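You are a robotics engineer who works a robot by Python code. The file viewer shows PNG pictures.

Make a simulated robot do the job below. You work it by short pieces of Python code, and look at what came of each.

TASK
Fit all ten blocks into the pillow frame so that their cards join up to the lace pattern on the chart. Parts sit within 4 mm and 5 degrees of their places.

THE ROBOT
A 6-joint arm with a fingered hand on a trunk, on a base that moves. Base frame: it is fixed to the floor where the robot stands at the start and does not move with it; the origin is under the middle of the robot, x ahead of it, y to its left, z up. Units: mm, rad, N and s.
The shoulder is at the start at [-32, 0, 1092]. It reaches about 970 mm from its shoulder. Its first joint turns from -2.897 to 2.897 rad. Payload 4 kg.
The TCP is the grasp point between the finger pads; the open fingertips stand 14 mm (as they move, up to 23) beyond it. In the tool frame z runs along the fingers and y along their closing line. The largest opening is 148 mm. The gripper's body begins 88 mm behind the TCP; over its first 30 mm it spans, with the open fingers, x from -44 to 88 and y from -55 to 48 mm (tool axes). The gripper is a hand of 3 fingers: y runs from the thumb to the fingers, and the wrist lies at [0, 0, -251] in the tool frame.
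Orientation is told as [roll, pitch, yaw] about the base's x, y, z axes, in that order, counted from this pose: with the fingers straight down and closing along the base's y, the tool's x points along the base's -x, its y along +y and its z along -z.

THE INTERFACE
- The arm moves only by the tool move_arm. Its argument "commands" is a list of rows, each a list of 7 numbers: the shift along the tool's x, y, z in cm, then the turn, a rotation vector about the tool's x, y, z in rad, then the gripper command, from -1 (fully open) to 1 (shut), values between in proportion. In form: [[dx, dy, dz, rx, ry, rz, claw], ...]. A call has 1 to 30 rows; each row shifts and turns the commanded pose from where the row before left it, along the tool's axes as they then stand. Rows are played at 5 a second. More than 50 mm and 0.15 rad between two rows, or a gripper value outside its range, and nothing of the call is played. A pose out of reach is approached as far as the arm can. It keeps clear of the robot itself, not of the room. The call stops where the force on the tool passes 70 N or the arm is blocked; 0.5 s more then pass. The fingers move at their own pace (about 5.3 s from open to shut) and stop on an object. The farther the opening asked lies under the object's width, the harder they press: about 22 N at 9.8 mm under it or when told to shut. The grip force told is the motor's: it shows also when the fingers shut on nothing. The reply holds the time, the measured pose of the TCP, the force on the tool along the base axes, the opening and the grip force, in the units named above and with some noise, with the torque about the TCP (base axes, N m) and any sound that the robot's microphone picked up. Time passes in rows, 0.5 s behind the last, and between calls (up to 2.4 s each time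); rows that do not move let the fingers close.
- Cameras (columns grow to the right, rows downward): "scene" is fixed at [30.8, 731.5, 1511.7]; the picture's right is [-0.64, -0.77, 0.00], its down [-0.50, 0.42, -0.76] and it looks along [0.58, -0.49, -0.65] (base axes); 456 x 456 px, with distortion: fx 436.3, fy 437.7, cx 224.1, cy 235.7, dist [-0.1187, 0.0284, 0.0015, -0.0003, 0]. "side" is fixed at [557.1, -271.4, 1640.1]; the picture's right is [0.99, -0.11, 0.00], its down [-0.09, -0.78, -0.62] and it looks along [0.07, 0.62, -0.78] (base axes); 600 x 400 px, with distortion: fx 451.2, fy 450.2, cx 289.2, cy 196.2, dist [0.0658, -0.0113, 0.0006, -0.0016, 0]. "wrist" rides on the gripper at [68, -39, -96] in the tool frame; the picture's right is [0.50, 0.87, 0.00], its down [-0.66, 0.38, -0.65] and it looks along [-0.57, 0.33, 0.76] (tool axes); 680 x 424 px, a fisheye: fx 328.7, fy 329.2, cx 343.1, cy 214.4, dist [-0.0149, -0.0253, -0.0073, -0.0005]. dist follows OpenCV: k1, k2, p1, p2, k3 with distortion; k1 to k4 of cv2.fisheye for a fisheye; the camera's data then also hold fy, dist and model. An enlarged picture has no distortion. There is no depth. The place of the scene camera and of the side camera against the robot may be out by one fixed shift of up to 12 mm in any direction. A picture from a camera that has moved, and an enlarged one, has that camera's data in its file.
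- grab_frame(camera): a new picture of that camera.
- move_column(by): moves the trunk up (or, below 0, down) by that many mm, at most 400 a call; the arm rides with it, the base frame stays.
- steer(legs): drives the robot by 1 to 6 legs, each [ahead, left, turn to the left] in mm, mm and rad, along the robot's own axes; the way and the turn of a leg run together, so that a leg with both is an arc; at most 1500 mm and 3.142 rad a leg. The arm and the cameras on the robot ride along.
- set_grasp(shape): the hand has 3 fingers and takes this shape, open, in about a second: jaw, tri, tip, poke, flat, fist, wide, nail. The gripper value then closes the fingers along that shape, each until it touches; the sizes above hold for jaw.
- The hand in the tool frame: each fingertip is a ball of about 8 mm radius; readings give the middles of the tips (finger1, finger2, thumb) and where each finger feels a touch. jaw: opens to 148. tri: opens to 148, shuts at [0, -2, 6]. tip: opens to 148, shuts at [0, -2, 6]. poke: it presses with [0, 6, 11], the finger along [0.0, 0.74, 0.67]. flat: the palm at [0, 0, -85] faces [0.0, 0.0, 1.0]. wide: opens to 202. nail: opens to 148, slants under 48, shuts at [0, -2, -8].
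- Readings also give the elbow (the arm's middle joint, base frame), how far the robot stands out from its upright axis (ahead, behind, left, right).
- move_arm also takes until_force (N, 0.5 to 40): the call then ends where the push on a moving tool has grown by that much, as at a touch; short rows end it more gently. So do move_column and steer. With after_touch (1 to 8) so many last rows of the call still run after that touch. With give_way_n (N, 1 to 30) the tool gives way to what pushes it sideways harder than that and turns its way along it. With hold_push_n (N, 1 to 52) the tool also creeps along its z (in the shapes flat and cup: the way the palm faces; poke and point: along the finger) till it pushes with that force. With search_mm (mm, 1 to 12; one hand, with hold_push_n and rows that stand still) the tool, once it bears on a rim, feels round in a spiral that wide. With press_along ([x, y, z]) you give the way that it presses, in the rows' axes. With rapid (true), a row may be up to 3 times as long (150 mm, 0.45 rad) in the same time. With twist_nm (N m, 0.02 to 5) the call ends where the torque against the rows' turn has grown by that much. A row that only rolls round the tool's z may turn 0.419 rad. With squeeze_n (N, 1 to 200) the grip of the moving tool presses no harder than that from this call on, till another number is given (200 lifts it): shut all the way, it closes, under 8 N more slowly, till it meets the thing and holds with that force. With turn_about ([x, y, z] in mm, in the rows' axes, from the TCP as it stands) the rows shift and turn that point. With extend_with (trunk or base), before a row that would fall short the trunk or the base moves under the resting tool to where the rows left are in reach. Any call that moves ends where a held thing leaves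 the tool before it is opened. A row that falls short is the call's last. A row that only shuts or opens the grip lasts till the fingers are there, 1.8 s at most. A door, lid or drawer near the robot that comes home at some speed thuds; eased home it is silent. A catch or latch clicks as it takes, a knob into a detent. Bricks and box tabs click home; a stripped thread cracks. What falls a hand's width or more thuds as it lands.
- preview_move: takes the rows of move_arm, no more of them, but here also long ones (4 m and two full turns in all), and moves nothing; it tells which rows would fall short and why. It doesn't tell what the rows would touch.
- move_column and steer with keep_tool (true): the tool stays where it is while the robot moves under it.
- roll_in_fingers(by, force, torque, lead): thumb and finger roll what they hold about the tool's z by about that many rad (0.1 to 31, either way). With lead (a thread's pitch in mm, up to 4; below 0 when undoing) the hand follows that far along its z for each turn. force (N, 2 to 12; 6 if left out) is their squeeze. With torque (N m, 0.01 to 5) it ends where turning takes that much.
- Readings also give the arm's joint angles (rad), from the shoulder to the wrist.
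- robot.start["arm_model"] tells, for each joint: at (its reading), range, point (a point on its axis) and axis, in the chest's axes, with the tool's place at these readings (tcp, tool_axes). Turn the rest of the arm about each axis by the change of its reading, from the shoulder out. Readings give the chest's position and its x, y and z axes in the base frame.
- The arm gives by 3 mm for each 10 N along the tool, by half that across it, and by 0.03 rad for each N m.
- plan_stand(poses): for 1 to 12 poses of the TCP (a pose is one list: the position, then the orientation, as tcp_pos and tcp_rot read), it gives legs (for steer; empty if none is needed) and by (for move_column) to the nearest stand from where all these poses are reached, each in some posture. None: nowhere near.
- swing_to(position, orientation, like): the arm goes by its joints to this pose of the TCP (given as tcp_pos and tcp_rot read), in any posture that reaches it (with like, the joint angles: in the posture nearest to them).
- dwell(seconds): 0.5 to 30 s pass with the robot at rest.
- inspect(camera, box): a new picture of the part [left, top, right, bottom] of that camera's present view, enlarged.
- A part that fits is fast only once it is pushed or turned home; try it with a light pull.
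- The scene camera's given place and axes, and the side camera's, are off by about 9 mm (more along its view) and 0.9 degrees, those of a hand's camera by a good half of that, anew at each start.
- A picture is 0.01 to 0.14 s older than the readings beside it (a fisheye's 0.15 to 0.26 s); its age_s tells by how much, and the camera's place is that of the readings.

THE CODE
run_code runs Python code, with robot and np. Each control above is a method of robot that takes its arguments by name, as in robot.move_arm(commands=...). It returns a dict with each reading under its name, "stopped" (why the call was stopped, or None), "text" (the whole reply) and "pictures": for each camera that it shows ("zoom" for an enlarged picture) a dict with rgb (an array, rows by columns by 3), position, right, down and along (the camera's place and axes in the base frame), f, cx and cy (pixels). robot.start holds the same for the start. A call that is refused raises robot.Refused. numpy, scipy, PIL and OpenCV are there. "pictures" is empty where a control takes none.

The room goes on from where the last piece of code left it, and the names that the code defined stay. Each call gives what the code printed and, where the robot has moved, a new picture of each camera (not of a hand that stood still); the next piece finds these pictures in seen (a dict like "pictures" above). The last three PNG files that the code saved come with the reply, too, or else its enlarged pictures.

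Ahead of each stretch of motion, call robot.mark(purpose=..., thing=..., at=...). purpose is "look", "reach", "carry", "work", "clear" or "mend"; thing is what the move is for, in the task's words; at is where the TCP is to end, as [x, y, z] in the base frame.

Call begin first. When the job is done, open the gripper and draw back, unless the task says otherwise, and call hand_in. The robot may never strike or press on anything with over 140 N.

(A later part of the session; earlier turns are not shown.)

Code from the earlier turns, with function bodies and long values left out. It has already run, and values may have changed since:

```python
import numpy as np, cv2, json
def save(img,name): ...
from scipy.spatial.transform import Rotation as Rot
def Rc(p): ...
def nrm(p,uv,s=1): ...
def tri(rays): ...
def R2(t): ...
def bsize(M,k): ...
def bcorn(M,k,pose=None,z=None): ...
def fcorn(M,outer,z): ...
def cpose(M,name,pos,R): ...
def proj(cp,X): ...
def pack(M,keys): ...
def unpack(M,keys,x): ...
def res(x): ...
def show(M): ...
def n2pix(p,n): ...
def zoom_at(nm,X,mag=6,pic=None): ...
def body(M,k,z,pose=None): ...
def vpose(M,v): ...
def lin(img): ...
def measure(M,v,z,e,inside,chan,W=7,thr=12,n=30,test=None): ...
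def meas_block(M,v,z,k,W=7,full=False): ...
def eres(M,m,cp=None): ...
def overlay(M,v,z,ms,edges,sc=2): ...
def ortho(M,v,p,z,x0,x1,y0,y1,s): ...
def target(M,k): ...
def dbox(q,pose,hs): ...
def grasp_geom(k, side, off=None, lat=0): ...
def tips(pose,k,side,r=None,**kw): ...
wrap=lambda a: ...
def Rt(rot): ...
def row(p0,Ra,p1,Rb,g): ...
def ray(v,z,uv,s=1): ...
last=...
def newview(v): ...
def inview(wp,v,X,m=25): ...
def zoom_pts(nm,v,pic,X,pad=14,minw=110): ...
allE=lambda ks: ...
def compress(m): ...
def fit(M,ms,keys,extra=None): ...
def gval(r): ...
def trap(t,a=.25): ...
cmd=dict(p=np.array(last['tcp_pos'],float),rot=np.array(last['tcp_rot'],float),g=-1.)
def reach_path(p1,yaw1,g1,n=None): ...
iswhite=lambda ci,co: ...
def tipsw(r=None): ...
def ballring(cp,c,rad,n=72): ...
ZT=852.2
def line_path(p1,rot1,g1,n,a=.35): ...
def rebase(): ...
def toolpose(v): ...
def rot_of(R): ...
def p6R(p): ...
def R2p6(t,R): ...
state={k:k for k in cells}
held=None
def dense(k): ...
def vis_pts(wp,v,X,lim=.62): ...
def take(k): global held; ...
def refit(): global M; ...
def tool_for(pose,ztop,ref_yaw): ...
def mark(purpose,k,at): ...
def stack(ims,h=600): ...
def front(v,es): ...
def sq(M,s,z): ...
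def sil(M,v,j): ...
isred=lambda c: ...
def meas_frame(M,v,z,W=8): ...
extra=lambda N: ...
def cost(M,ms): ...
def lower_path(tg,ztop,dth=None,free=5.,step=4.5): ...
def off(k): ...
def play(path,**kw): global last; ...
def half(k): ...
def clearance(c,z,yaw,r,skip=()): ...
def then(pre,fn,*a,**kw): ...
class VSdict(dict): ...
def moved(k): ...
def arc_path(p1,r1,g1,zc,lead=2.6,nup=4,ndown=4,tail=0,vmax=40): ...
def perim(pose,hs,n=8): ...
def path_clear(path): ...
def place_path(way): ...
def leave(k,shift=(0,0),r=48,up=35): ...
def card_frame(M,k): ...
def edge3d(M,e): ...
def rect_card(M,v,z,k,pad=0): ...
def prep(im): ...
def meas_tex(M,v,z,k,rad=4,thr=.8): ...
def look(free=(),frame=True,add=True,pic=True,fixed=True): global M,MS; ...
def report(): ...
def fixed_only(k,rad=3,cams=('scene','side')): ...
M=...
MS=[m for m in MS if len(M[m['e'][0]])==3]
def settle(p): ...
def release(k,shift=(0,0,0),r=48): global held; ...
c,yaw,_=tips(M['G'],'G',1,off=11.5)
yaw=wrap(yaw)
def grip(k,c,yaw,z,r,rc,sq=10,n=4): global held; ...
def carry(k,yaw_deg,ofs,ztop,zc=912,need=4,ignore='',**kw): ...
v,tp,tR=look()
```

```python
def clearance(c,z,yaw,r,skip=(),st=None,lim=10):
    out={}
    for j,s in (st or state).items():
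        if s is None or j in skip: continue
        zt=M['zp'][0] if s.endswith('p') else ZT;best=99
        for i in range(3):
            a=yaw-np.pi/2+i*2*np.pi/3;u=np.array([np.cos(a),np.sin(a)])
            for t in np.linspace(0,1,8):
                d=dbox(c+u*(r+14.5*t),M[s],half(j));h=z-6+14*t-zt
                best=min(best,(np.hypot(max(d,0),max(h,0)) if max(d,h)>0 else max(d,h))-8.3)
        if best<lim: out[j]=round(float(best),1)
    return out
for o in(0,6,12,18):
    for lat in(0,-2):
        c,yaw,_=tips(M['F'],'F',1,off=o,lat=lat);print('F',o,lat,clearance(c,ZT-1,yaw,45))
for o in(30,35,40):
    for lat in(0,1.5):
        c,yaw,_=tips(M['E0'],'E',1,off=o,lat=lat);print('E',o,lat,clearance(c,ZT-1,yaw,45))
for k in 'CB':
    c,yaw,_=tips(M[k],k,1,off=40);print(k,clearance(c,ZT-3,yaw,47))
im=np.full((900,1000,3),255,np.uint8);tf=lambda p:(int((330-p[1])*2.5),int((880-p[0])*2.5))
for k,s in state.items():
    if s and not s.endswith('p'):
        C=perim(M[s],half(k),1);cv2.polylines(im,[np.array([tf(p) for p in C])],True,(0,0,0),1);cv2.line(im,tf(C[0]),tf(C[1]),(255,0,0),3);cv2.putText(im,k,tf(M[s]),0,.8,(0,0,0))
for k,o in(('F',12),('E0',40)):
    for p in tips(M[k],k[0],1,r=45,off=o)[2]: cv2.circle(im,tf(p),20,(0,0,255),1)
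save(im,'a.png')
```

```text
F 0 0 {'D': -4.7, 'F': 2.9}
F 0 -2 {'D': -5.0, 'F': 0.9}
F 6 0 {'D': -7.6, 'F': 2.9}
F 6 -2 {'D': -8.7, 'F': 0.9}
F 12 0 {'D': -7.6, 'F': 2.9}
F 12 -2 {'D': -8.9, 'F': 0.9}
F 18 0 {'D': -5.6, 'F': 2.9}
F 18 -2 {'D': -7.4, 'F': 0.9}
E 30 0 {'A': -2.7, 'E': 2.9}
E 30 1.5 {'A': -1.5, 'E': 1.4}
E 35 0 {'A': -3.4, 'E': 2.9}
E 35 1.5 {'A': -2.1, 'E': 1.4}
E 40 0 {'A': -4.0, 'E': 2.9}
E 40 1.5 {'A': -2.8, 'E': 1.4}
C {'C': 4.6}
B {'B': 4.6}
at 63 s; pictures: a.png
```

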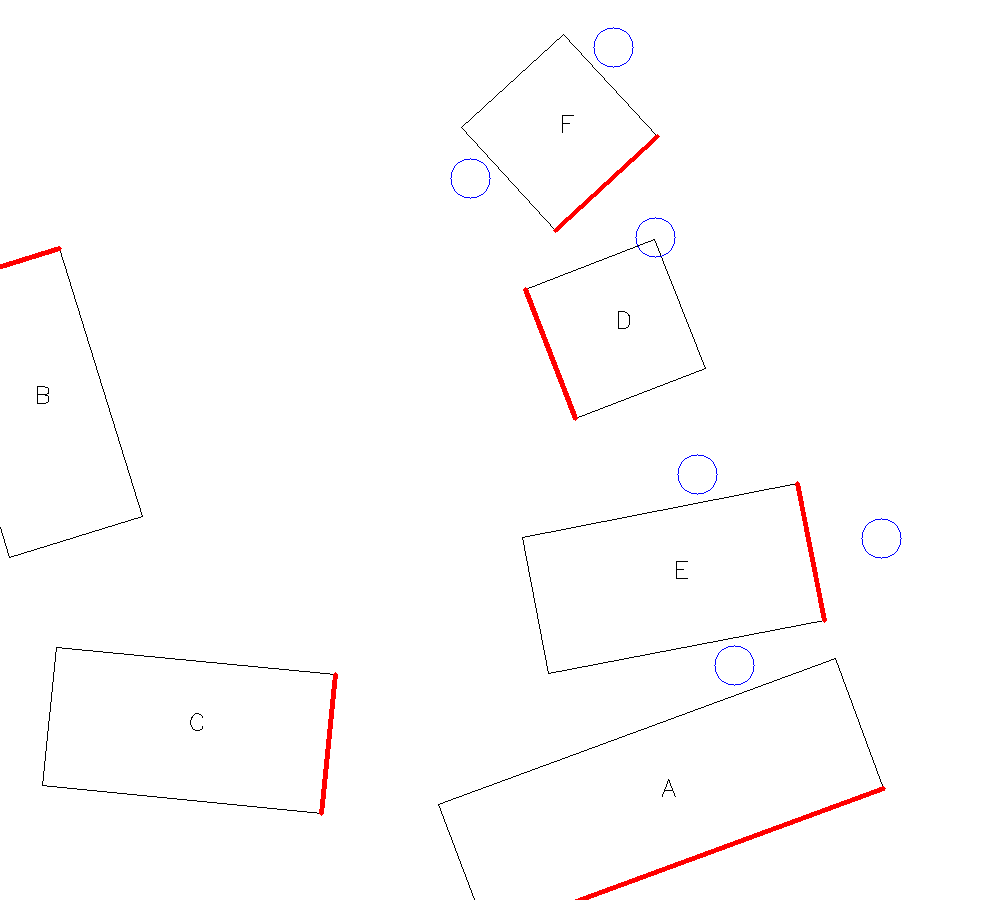

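```python
cmd['p']=tp.copy();mark('clear','G',cmd['p']+[0,0,35])
pre=release('G',(0,0,0),44);d=np.r_[R2(M['fr'][2])@[0,1.],0]
play(then(pre,line_path,pre[-1][0]+d*2+[0,0,35],cmd['rot'],gval(44),3))
c,yaw,_=tips(M['B'],'B',1,off=24);yaw=wrap(yaw)-np.radians(120);print(np.degrees(yaw),clearance(c,ZT-3,yaw,47))
mark('reach','B',[*c,ZT-3])
play(settle(arc_path([*c,ZT+32],[0,0,yaw],gval(47),900,lead=0,nup=4,ndown=5)))
v,tp,tR=look(free=[moved('I'),moved('J'),'Gp'])
```

```text
t: 64.5 | tcp_pos: [589.3, 570.8, 892.0] | tcp_rot: [0.019, 0.008, -1.171] | force: [0.8, 1.1, -1.1] | moment: [-0.01, 0.0, 0.01] | finger_gap: 72.4 | grasp_force: 0.0 | fingertips: [[38.0, 22.2, 6.7], [-38.4, 22.1, 4.8], [-0.1, -43.8, 5.6]] | joint angles: [-0.421, 0.609, 0.0, 1.527, -0.086, 0.841, 0.407]
meas-cmd [-1.45 -0.76  0.46] [-0.26  1.34  1.03]
-12.903472618231055 {'B': 4.6}
t: 67.1 | tcp_pos: [741.6, 324.0, 884.3] | tcp_rot: [0.002, -0.003, -0.225] | force: [-0.4, -0.1, 0.1] | moment: [0.02, 0.02, -0.02] | finger_gap: 77.9 | grasp_force: 0.1 | fingertips: [[40.6, 23.5, 6.4], [-41.2, 22.2, 6.3], [-0.1, -46.5, 5.2]] | joint angles: [0.093, 0.658, 0.0, 1.429, 0.019, 0.892, -1.115]
meas-cmd [-0.04  0.74  0.1 ] [ 2.   -3.    0.21]
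w22 {'B': 31, 'F': 16, 'Hpp': 19, 'scIppp': 18, 'scJpp': 24, 'scGp': 20, 'siIppp': 18, 'siJpp': 24, 'siGp': 20, 'fr': 1} bad {} rms 0.15
 tool seen [741.58 325.19 882.87] [   4.34   -2.66 -230.29] seen-cmd [-0.07  1.93 -1.33] [ 4.34 -2.66 -5.08]
  Ippp [675.61 544.41] 112.43 off [-0.02 -0.27 -0.17]
  Jpp [654.04 596.31] 112.65 off [-0.53 -0.3   0.05]
  Gp [600.27 575.13] 112.69 off [0.57 0.77 0.1 ]
at 67 s; pictures: scene, wrist, side, a.png
```

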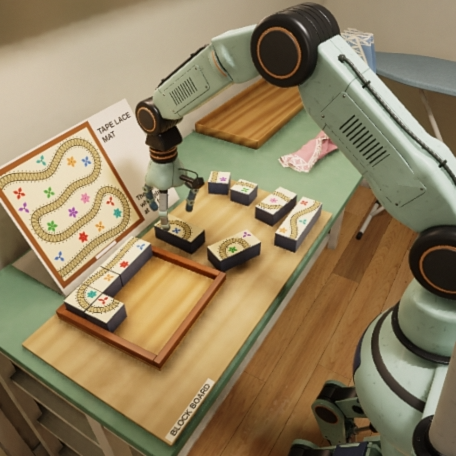

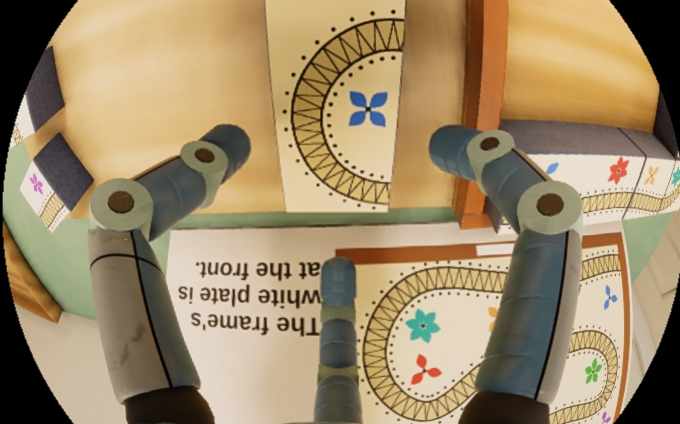

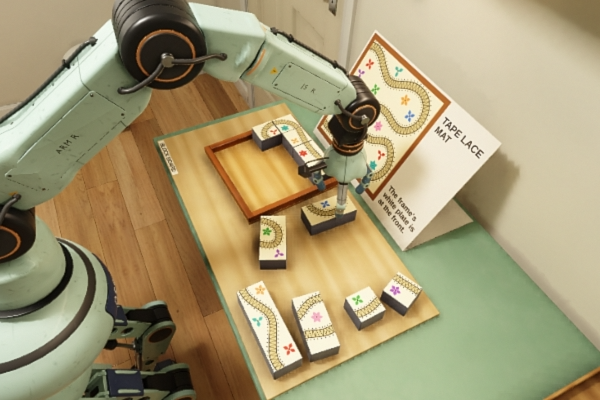

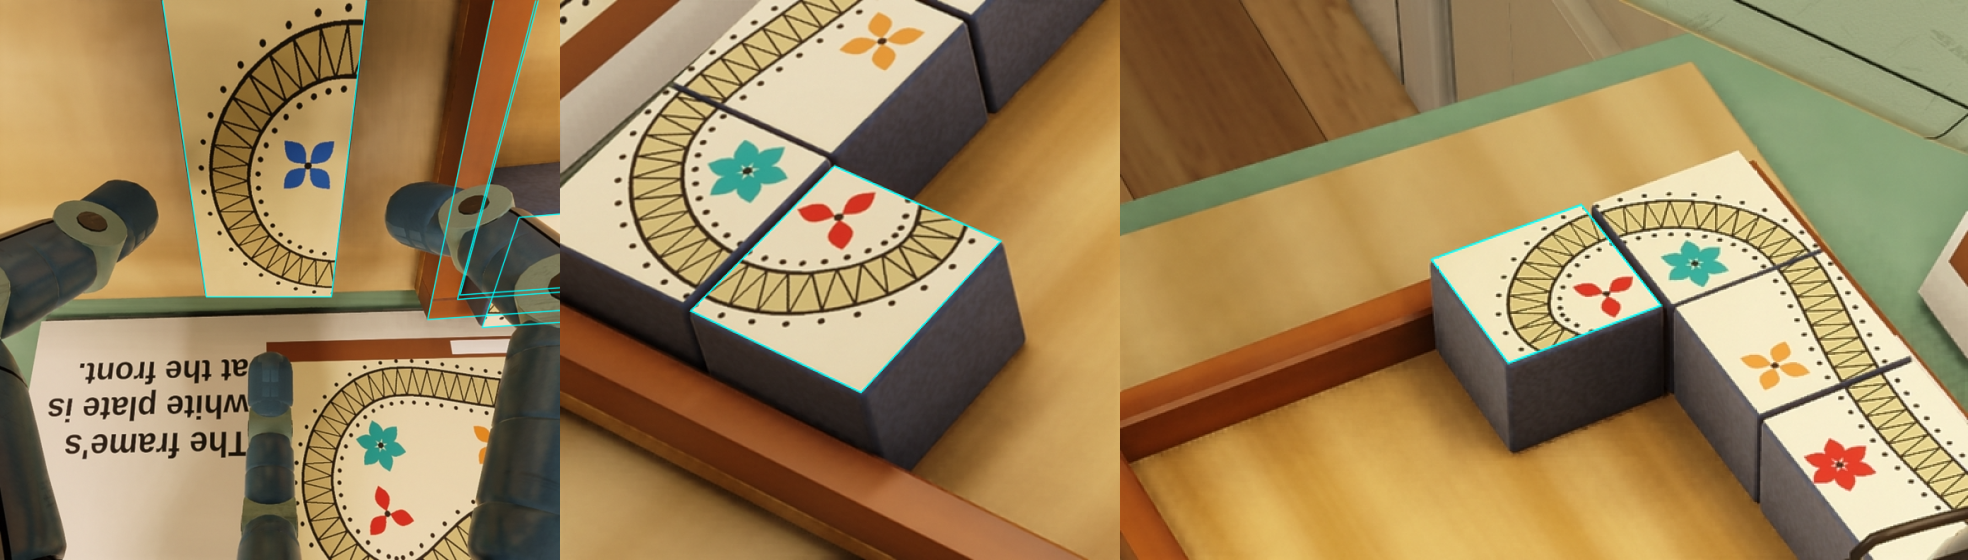

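```python
def good(): 
    return last['grasp_force']>7 and len(last.get('touch',[]))==3 and all(t is not None and len(t)==3 for t in last['touch']) and np.abs(M[held['key']][4:]).max()<.04
grip('B',c,yaw,ZT-3.5,47,33)
v,tp,tR=look()
if good():
    carry('B',-188,(0,7),888,zc=915,lead=2.8,tail=1.5)
    v,tp,tR=look()
```

```text
t: 69.3 | tcp_pos: [741.1, 320.5, 850.5] | tcp_rot: [-0.008, -0.003, -0.218] | force: [0.0, -0.2, 0.7] | mean force: [-0.17, -0.16, -0.19] | moment: [-0.01, 0.01, 0.01] | finger_gap: 61.9 | grasp_force: 10.0 | fingertips: [[33.1, 19.6, 6.7], [-33.2, 19.1, 7.2], [0.4, -38.1, 5.3]] | touch: [[31.0, 15.4, 6.2], [-27.3, 17.2, 5.9], [2.9, -33.2, 5.4]] | joint angles: [0.094, 0.714, 0.0, 1.431, 0.012, 0.841, -1.121]
meas-cmd [-0.54 -2.76  1.8 ] [-3.66 -5.66  2.13]
w23 {'Hpp': 16, 'Bhw23': 29, 'scBhw23': 27, 'siBhw23': 22} bad {} rms 0.13
 tool seen [742.33 321.09 849.04] [  -6.3    -1.7  -218.98] seen-cmd [ 0.69 -2.18  0.34] [-1.96 -4.36  1.15]
 held [718.39 314.01 852.79] deg [-73.63  -0.    -0.56] in tool [ 21.82 -12.13  -3.72] sd [0.05 0.04 0.05] off [-285.89  -93.04  173.78] bottom off [-286.04  -93.4 ]
29 rows; clearance {'fr': 10.3, 'G': 7.3}
t: 75.5 | tcp_pos: [492.8, 528.4, 883.5] | tcp_rot: [-0.006, 0.01, 3.032] | force: [0.2, 0.4, -0.7] | moment: [-0.02, 0.03, 0.0] | finger_gap: 62.4 | grasp_force: 10.1 | fingertips: [[34.5, 18.6, 5.4], [-33.2, 16.4, 6.5], [0.2, -39.2, 4.9]] | touch: [[31.3, 13.8, 5.7], [-27.8, 13.5, 5.9], [3.5, -34.7, 5.5]] | joint angles: [-0.499, 0.431, 0.0, 1.918, -0.134, 0.644, 2.615]
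meas-cmd [-0.4  -1.5  -0.51] [2.4  2.15 0.75]
w24 {'Bhw24': 31, 'scBhw24': 27, 'siBhw24': 22, 'fr': 2} bad {} rms 0.15
 tool seen [491.36 529.43 883.1 ] [  -3.95   11.26 3031.3 ] seen-cmd [-1.84 -0.46 -0.91] [4.45 3.41 0.05]
 held [514.59 540.53 887.08] deg [112.75  -0.37  -0.16] in tool [ 21.91 -13.6   -3.68] sd [0.04 0.04 0.05] off [1.55 8.09 0.16] bottom off [1.27 8.09]
at 76 s; pictures: scene, wrist, side, a.png
```

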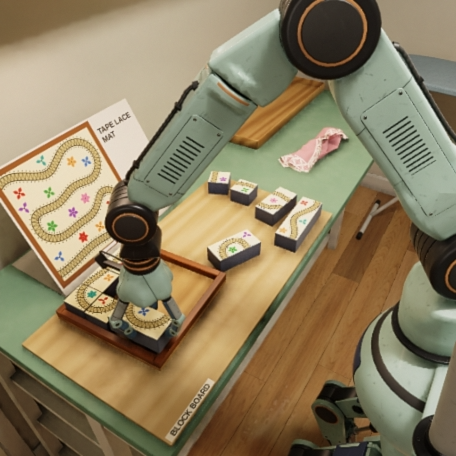

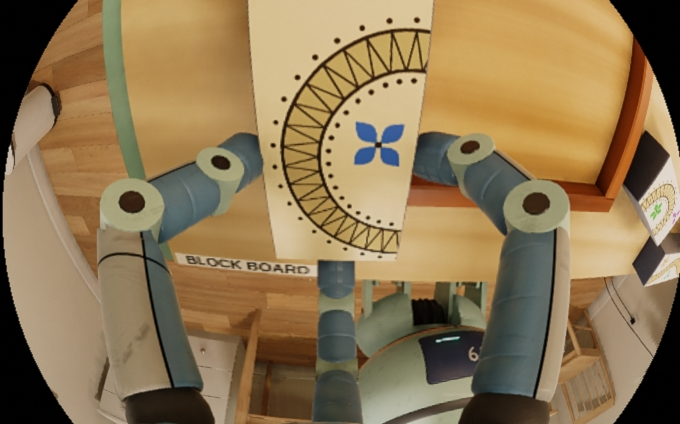

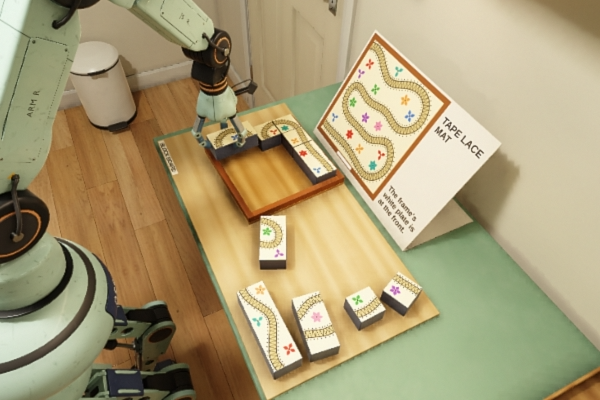

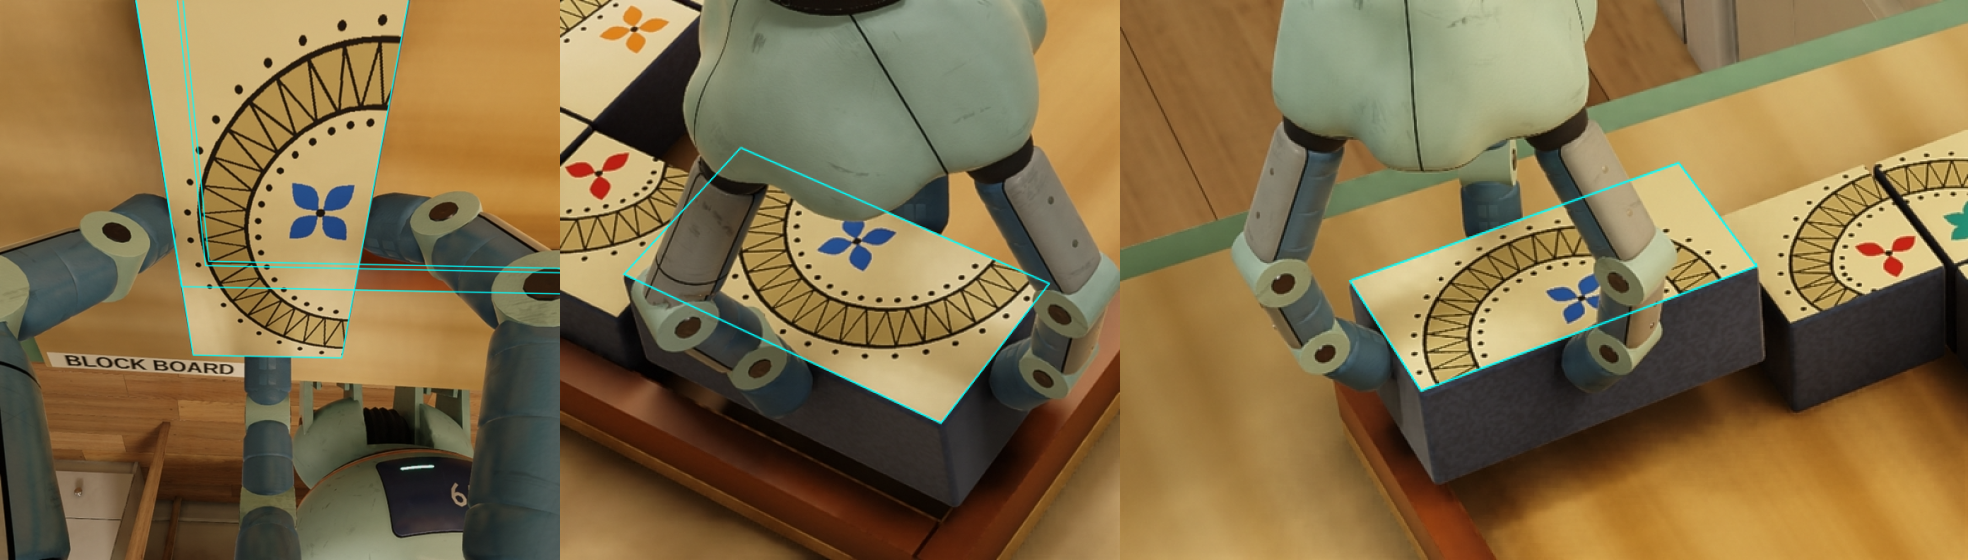

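```python
play(settle(place_path([(0,4,885),(-1.2,.4,882.5),(-1.4,-.7,879.5),(-1.2,-.7,875),(-.8,-.4,870),(-.3,-.1,865),(.2,0,860.4)])),until_force=5)
v,tp,tR=look()
```

```text
t: 77.3 | tcp_pos: [500.5, 531.9, 857.1] | tcp_rot: [-0.01, 0.003, 3.031] | force: [0.6, -1.5, 0.2] | moment: [-0.02, -0.01, 0.0] | finger_gap: 62.4 | grasp_force: 10.0 | fingertips: [[34.0, 18.0, 5.7], [-33.2, 16.4, 6.5], [0.2, -39.2, 4.9]] | touch: [[31.2, 13.5, 4.5], [-28.1, 14.0, 6.4], [2.5, -34.9, 4.8]] | joint angles: [-0.48, 0.499, 0.0, 1.894, -0.124, 0.6, 2.592]
meas-cmd [-0.65  0.04 -0.23] [ 4.46 -1.43  2.59]
w25 {'Bhw25': 31, 'scBhw25': 28, 'siBhw25': 22} bad {'fr': 1} rms 0.11
 tool seen [500.11 532.25 855.88] [ -12.81    3.96 3032.58] seen-cmd [-1.04  0.39 -1.44] [ 1.65 -0.48  4.17]
 held [523.36 543.16 860.02] deg [112.63   0.    -0.05] in tool [ 21.94 -13.43  -3.88] sd [0.04 0.04 0.05] off [ 0.6  -1.01  0.03] bottom off [ 0.59 -1.05]
at 77 s; pictures: scene, wrist, side, a.png
```

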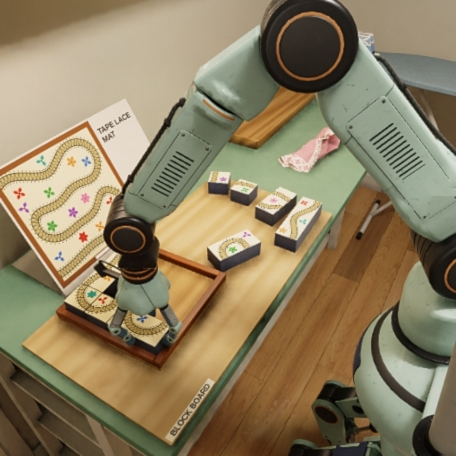

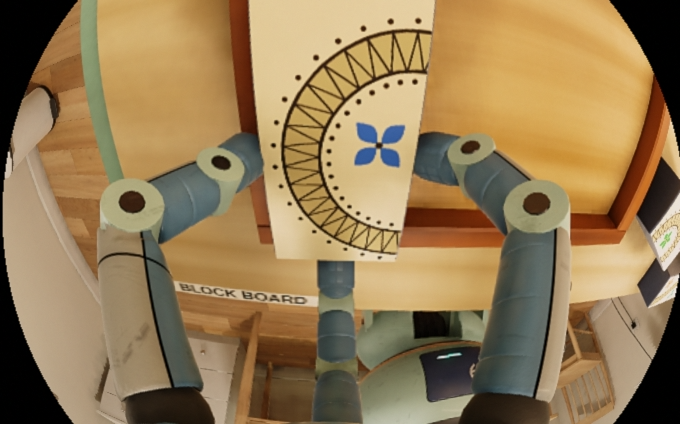

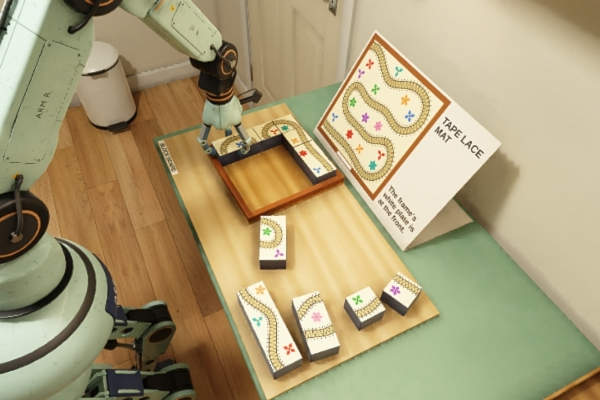

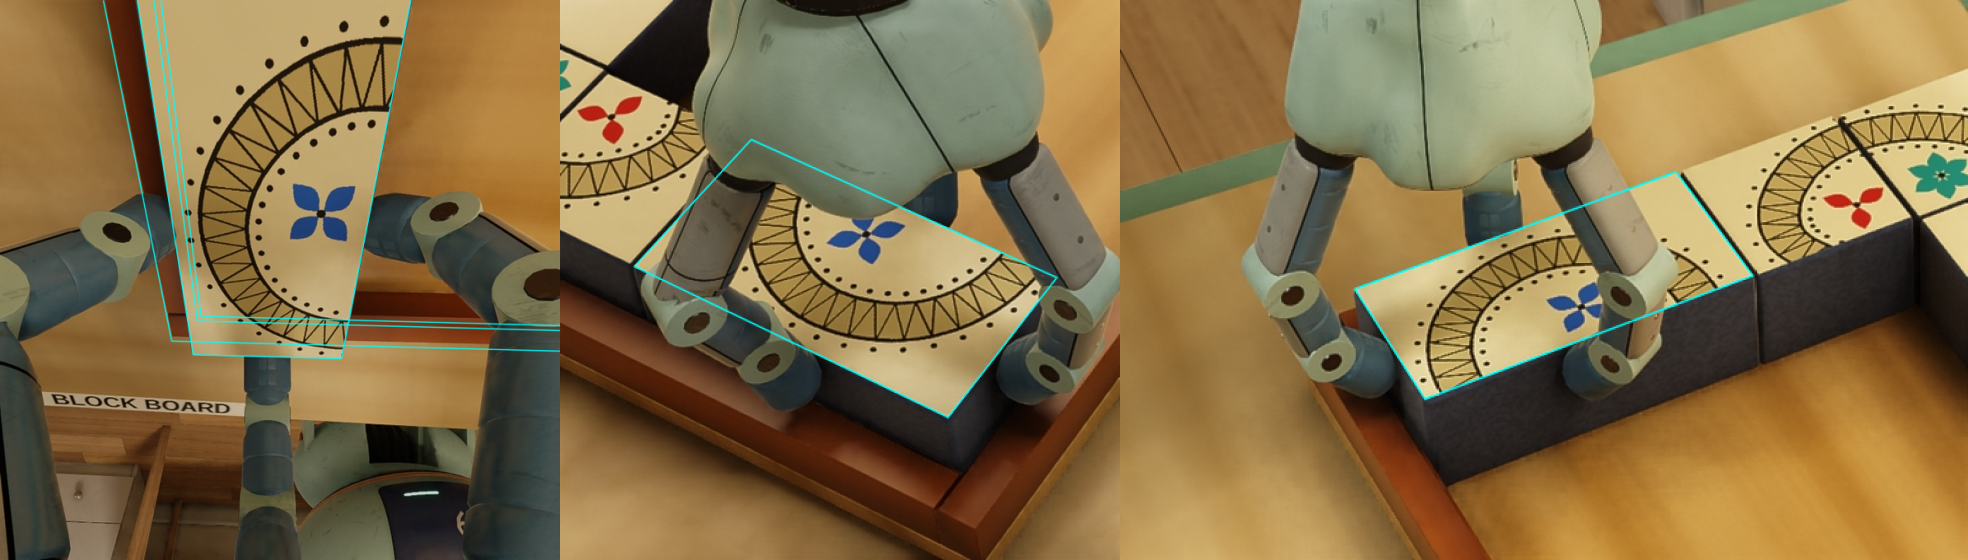

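```python
for o in(24,28,32,36):
    c,yaw,_=tips(M['E0'],'E',3,off=o);print(o,clearance(c,ZT,yaw,45))
cmd['p']=tp.copy();leave('B',(0,0,0),45)
c,yaw,_=tips(M['E0'],'E',3,off=32);yaw=wrap(yaw)+np.radians(120);print(np.degrees(yaw))
mark('reach','E',[*c,ZT])
play(settle(arc_path([*c,ZT+26],[0,0,yaw],gval(45),900,lead=0,nup=4,ndown=6)))
v,tp,tR=look(free=[moved('J'),moved('G'),'Bp'])
```

```text
24 {'A': -2.3, 'E': 2.9}
28 {'A': -1.8, 'E': 2.9}
32 {'A': -1.3, 'E': 2.9}
36 {'A': -0.8, 'E': 2.9}
t: 79.1 | tcp_pos: [500.8, 532.0, 894.0] | tcp_rot: [-0.014, 0.006, 3.032] | force: [-0.6, -0.6, 0.4] | moment: [0.02, 0.02, -0.02] | finger_gap: 73.7 | grasp_force: 0.0 | fingertips: [[39.0, 22.4, 5.8], [-39.0, 21.7, 5.3], [0.2, -44.6, 5.9]] | joint angles: [-0.487, 0.426, 0.0, 1.888, -0.112, 0.677, 2.581]
meas-cmd [ 0.69 -0.25  3.12] [0.46 1.57 3.59]
-49.05215064593964
t: 83.4 | tcp_pos: [644.4, 91.3, 882.5] | tcp_rot: [0.007, -0.006, -0.85] | force: [-1.2, -0.7, -0.4] | moment: [0.01, -0.03, 0.03] | finger_gap: 73.8 | grasp_force: 0.0 | fingertips: [[39.0, 22.4, 5.8], [-39.0, 21.7, 5.3], [0.2, -44.6, 5.9]] | joint angles: [0.531, 0.457, 0.0, 1.883, 0.133, 0.663, -1.014]
meas-cmd [ 1.93 -0.83  4.3 ] [ 7.   -6.    6.12]
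w26 {'A': 29, 'D': 12, 'E0': 14, 'F': 16, 'scJppp': 24, 'scGpp': 20, 'scBp': 32, 'siJppp': 24, 'siGpp': 1} bad {'E0': 13} rms 0.13
 tool seen [642.95  93.32 881.52] [   3.79    3.5  -867.75] seen-cmd [0.48 1.19 3.32] [  3.79   3.5  -11.63]
  Jppp [654.04 596.33] 112.65 off [-0.52 -0.3   0.06]
  Gpp [601.45 575.41] 112.68 off [ 0.38 -0.43  0.09]
  Bp [523.35 543.16] 112.63 off [ 0.6  -1.01  0.04]
at 83 s; pictures: scene, wrist, side, a.png
```

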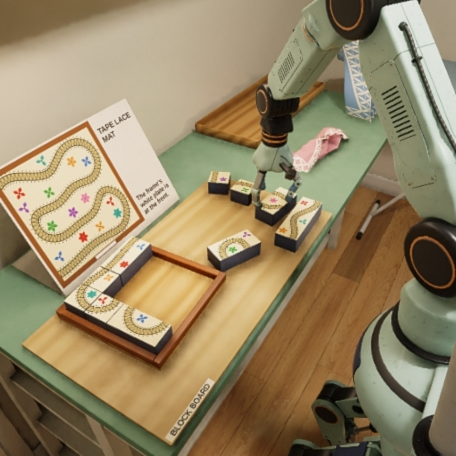

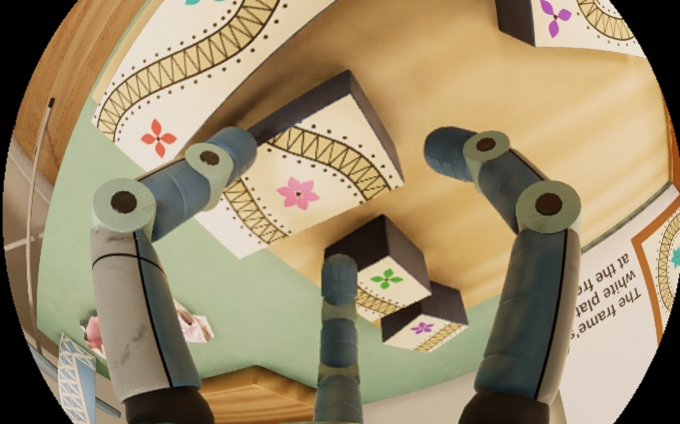

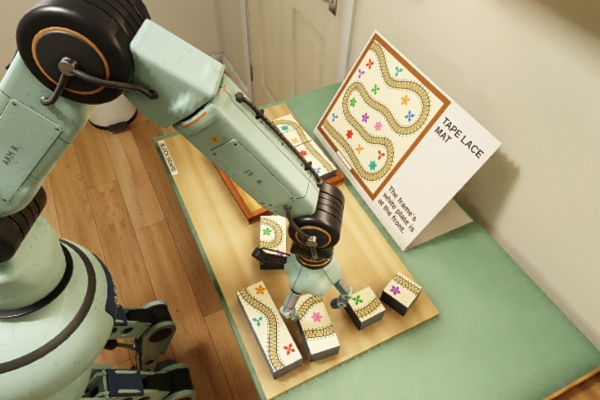

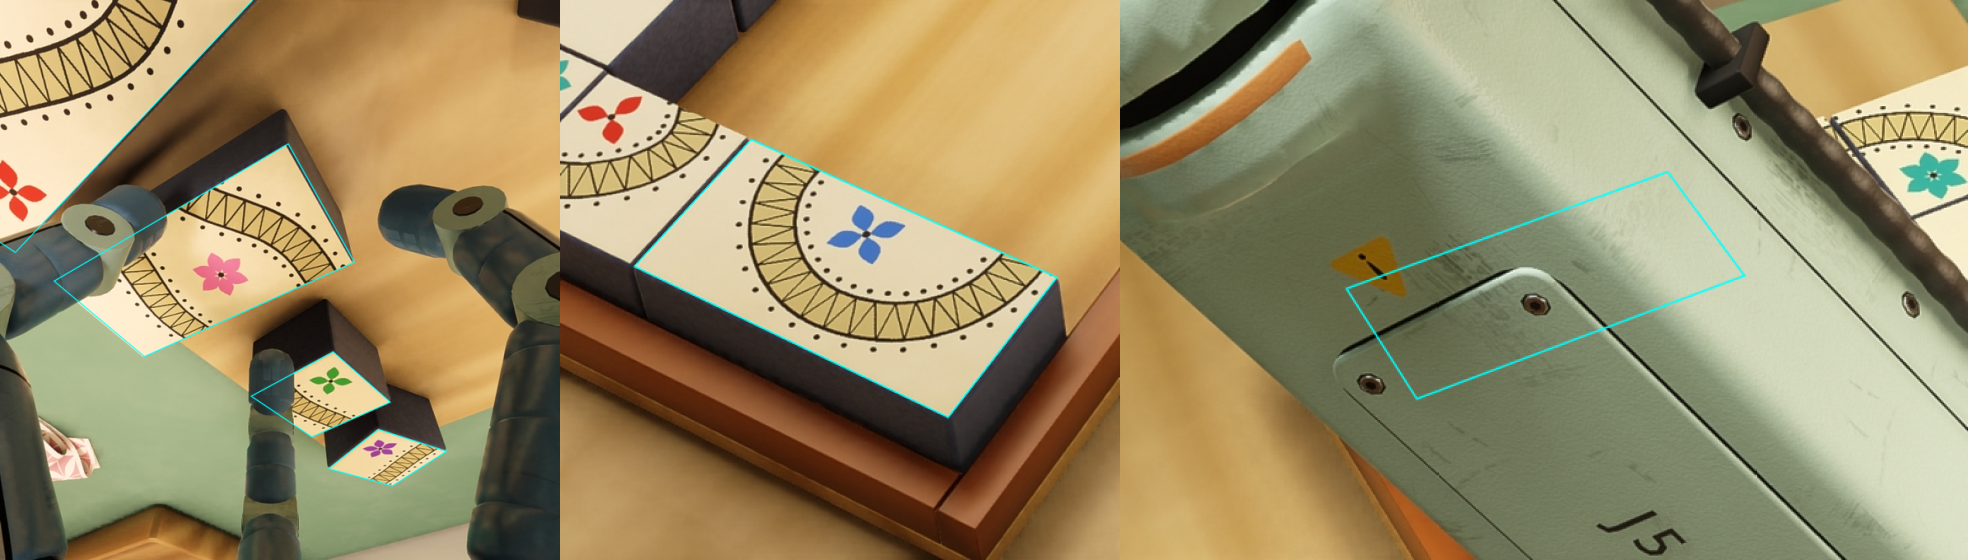

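```python
MS=[m for m in MS if m['v']!='w26']
e=moved('E');v,tp,tR=look(free=[e],pic=False)
for o in(32,35,38):
    for lat in(-1.2,0,1.2):
        c,yaw,_=tips(M[e],'E',3,off=o,lat=lat);print(o,lat,clearance(c,ZT,yaw,45))
save(np.zeros((8,8,3)),'a.png')
```

```text
w27 {'A': 29, 'D': 12, 'E00': 28, 'F': 16, 'scE00': 24, 'siE00': 28} bad {} rms 0.16
 tool seen [642.9   93.33 881.46] [   3.76    2.61 -867.65] seen-cmd [0.42 1.2  3.26] [  3.76   2.61 -11.53]
  E00 [648.66  59.85] -168.92 off [-437.04  125.71   78.48]
32 -1.2 {'A': -0.6, 'E': 1.7}
32 0 {'A': -1.4, 'E': 2.9}
32 1.2 {'A': -2.4, 'E': 1.7}
35 -1.2 {'A': -0.3, 'E': 1.7}
35 0 {'A': -1.1, 'E': 2.9}
35 1.2 {'A': -2.0, 'E': 1.7}
38 -1.2 {'A': 0.0, 'E': 1.7}
38 0 {'A': -0.7, 'E': 2.9}
38 1.2 {'A': -1.6, 'E': 1.7}
at 83 s; pictures: a.png
```

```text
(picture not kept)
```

```python
def unlag():
    global tR
    r=rot_of(tR);r[2]=last['tcp_rot'][2];tR=Rt(r)
unlag()
c,yaw,_=tips(M[e],'E',3,off=36,lat=-.8);yaw=wrap(yaw)+np.radians(120)
grip('E',c,yaw,ZT,45,25,n=5)
v,tp,tR=look(free=[moved('A')]);print(M['A'])
```

```text
t: 85.8 | tcp_pos: [643.9, 94.9, 850.4] | tcp_rot: [-0.003, -0.004, -0.86] | force: [-0.5, -1.0, -0.3] | mean force: [-0.28, -0.44, 0.23] | moment: [-0.05, 0.02, -0.02] | finger_gap: 55.8 | grasp_force: 9.8 | fingertips: [[25.1, 14.1, 5.0], [-32.3, 21.6, 5.6], [-0.1, -36.9, 6.0]] | touch: [[19.7, 10.7, 5.3], [-30.3, 17.6, 5.8], [-2.8, -31.7, 5.8]] | joint angles: [0.517, 0.517, 0.0, 1.885, 0.127, 0.602, -0.991]
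meas-cmd [ 1.37 -0.43 -1.8 ] [ 0.76 -1.39 -0.01]
w28 {'A0': 29, 'D': 11, 'F': 16, 'Ehw28': 30, 'scA0': 32, 'scEhw28': 26, 'siA0': 32, 'siEhw28': 23} bad {} rms 0.24
 tool seen [643.93  94.33 850.49] [  -2.62   -5.81 -861.24] seen-cmd [ 1.4  -1.   -1.71] [ 1.13 -3.2  -1.26]
 held [650.84  61.95 852.41] deg [-169.07    0.24    0.02] in tool [-29.07 -15.86  -1.71] sd [0.04 0.03 0.05] off [-435.93  122.89   78.34] bottom off [-435.77  122.84]
  A0 [561.3   65.67] 110.23 off [-341.38  119.05   -2.36]
[561.31  65.58   1.92]
at 86 s; pictures: scene, wrist, side, a.png
```

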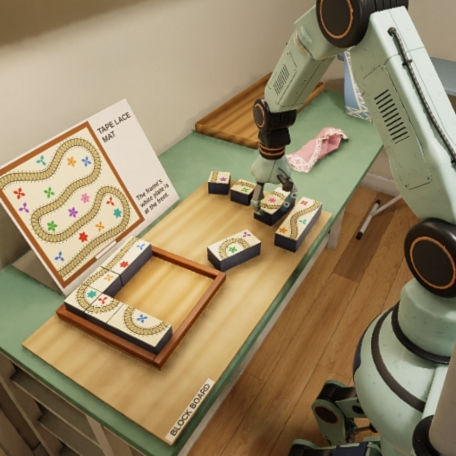

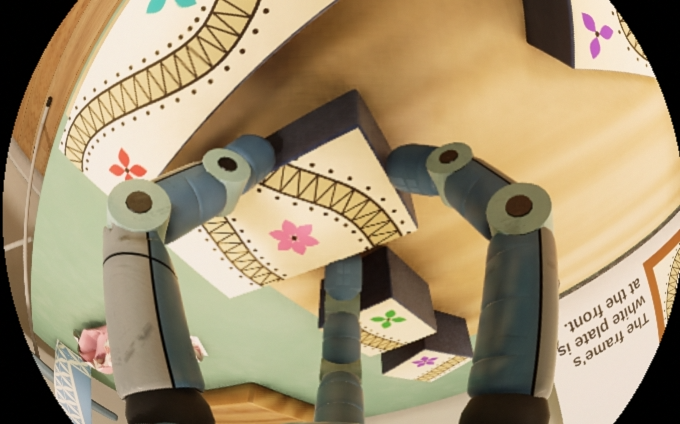

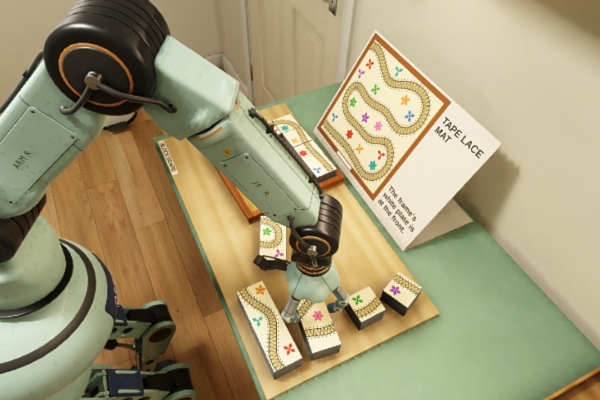

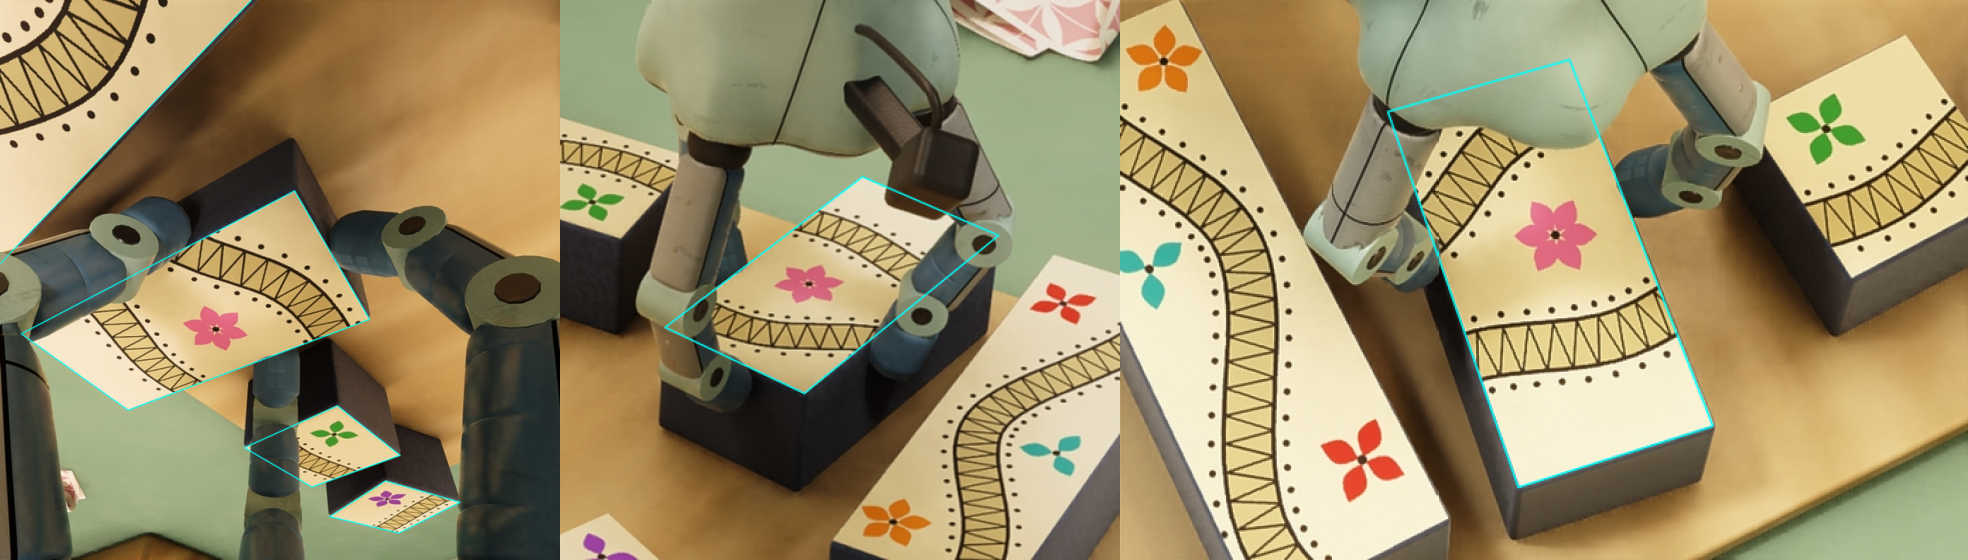

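```python
carry('E',-127,(-8,8),886,zc=914,lead=3,tail=1.5)
v,tp,tR=look()
```

```text
20 rows; clearance {'H': 9.3, 'B': 9.8, 'I': 9.4, 'G': 9.5}
t: 90.2 | tcp_pos: [622.7, 514.5, 885.1] | tcp_rot: [0.001, -0.009, -2.226] | force: [0.1, -0.1, -0.9] | moment: [0.0, 0.0, -0.01] | finger_gap: 56.2 | grasp_force: 10.1 | fingertips: [[25.1, 14.1, 5.0], [-32.9, 20.8, 5.7], [-0.1, -36.9, 6.0]] | touch: [[19.6, 12.0, 5.0], [-30.0, 15.8, 6.1], [-2.6, -32.7, 5.9]] | joint angles: [-0.307, 0.607, 0.0, 1.543, -0.066, 0.85, 1.337]
meas-cmd [-0.1   0.01  1.16] [6.05 0.27 2.49]
w29 {'Bp': 27, 'C': 2, 'Gpp': 20, 'Hpp': 3, 'Ippp': 17, 'Jppp': 15, 'Ehw29': 26, 'scEhw29': 25, 'siEhw29': 24, 'fr': 4} bad {'Hpp': 1, 'Ehw29': 2} rms 0.50
 tool seen [622.62 515.2  884.55] [    1.33   -10.86 -2226.51] seen-cmd [-0.18  0.71  0.61] [ 6.38 -1.58  1.98]
 held [591.6  501.11 885.03] deg [112.2   -0.27  -1.41] in tool [-30.08 -15.99  -0.18] sd [0.03 0.04 0.04] off [-7.72  8.85 -0.39] bottom off [-8.27  8.01]
at 90 s; pictures: scene, wrist, side, a.png
```

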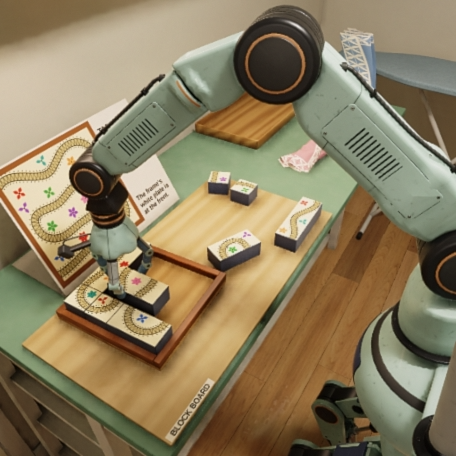

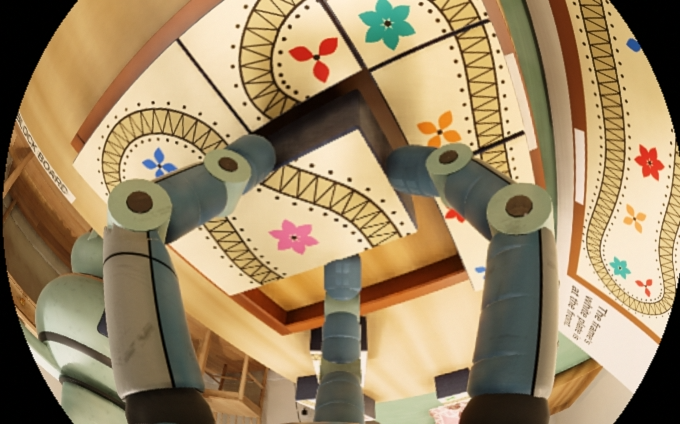

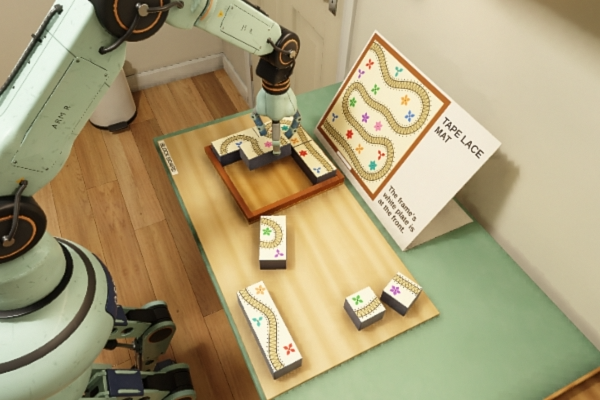

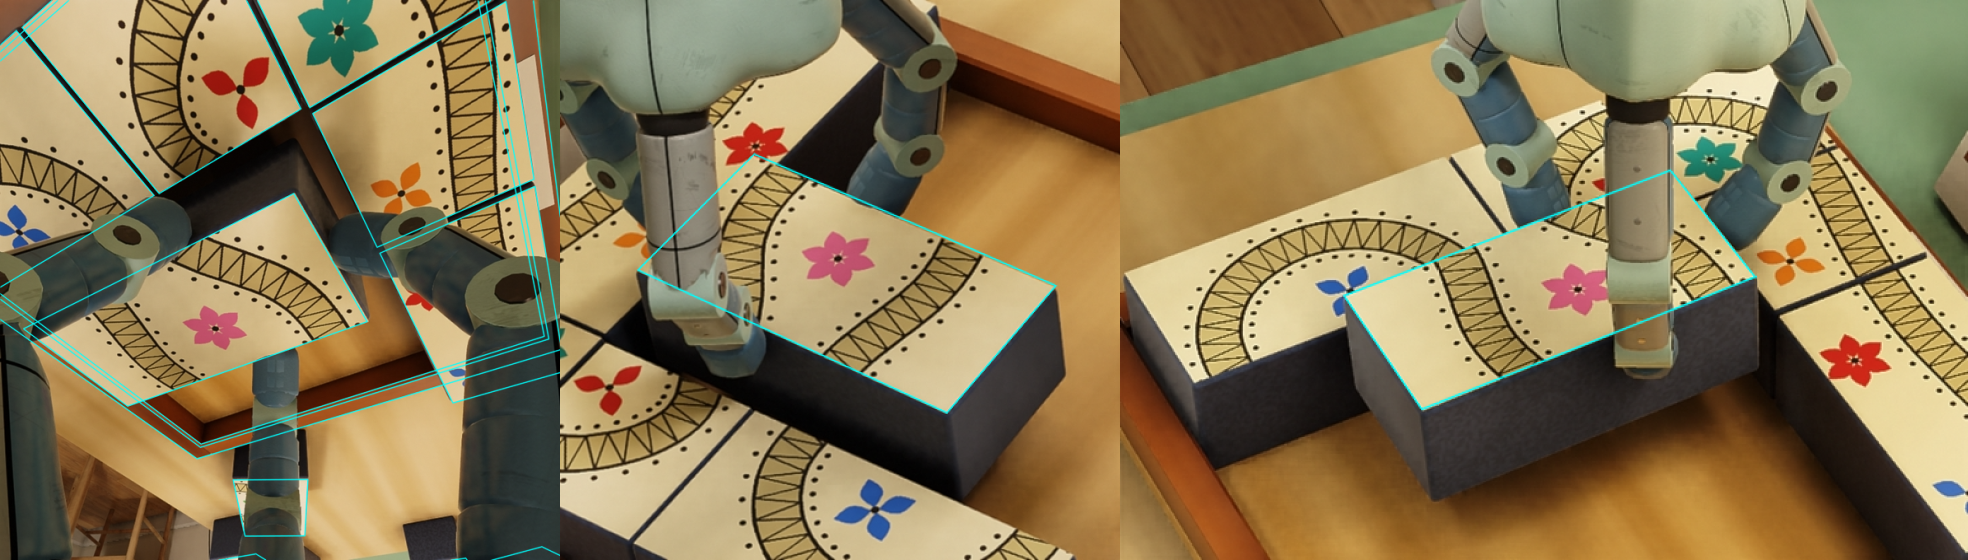

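```python
def shift_path(way):
    # like place_path, but keeps the hand's lean; heights are those of the TCP
    p=M[held['key']];tg=target(M,held['k']);dth=wrap(tg[2]-p[2]);arm=tp[:2]-p[:2]
    return [(cmd['p']+np.r_[tg[:2]+R2(tg[2])@[ox,oy]+R2(dth)@arm-tp[:2],z-tp[2]],cmd['rot']+[0,0,dth],cmd['g']) for ox,oy,z in way]
play(settle(shift_path([(-4.8,5.6,882),(-2.2,2.8,879.5),(-.3,1,877),(.6,.4,875.3)])),until_force=4)
v,tp,tR=look()
```

```text
t: 91.5 | tcp_pos: [627.3, 525.5, 874.7] | tcp_rot: [0.001, -0.009, -2.226] | force: [-0.3, -0.3, -0.6] | moment: [-0.03, -0.02, 0.02] | finger_gap: 56.2 | grasp_force: 10.1 | fingertips: [[25.1, 14.1, 5.0], [-32.9, 20.8, 5.7], [-0.1, -36.9, 6.0]] | touch: [[20.6, 11.4, 5.2], [-29.6, 17.2, 5.4], [-3.0, -32.7, 6.3]] | joint angles: [-0.316, 0.644, 0.0, 1.503, -0.068, 0.853, 1.346]
meas-cmd [-0.01 -0.13  0.01] [ 6.05  0.27 -4.33]
w30 {'A0': 2, 'Bp': 19, 'C': 2, 'D': 3, 'Gpp': 18, 'Hpp': 6, 'Ippp': 11, 'Jppp': 19, 'Ehw30': 28, 'scEhw30': 25, 'siEhw30': 22, 'fr': 3} bad {} rms 0.24
 tool seen [626.48 525.14 874.04] [    1.02   -10.75 -2225.17] seen-cmd [-0.83 -0.49 -0.64] [ 6.07 -1.47 -3.49]
 held [595.96 511.7  875.52] deg [112.46   0.31  -1.35] in tool [-29.25 -16.04  -1.18] sd [0.03 0.03 0.03] off [ 0.38  0.76 -0.14] bottom off [ 0.22 -0.2 ]
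at 92 s; pictures: scene, wrist, side, a.png
```

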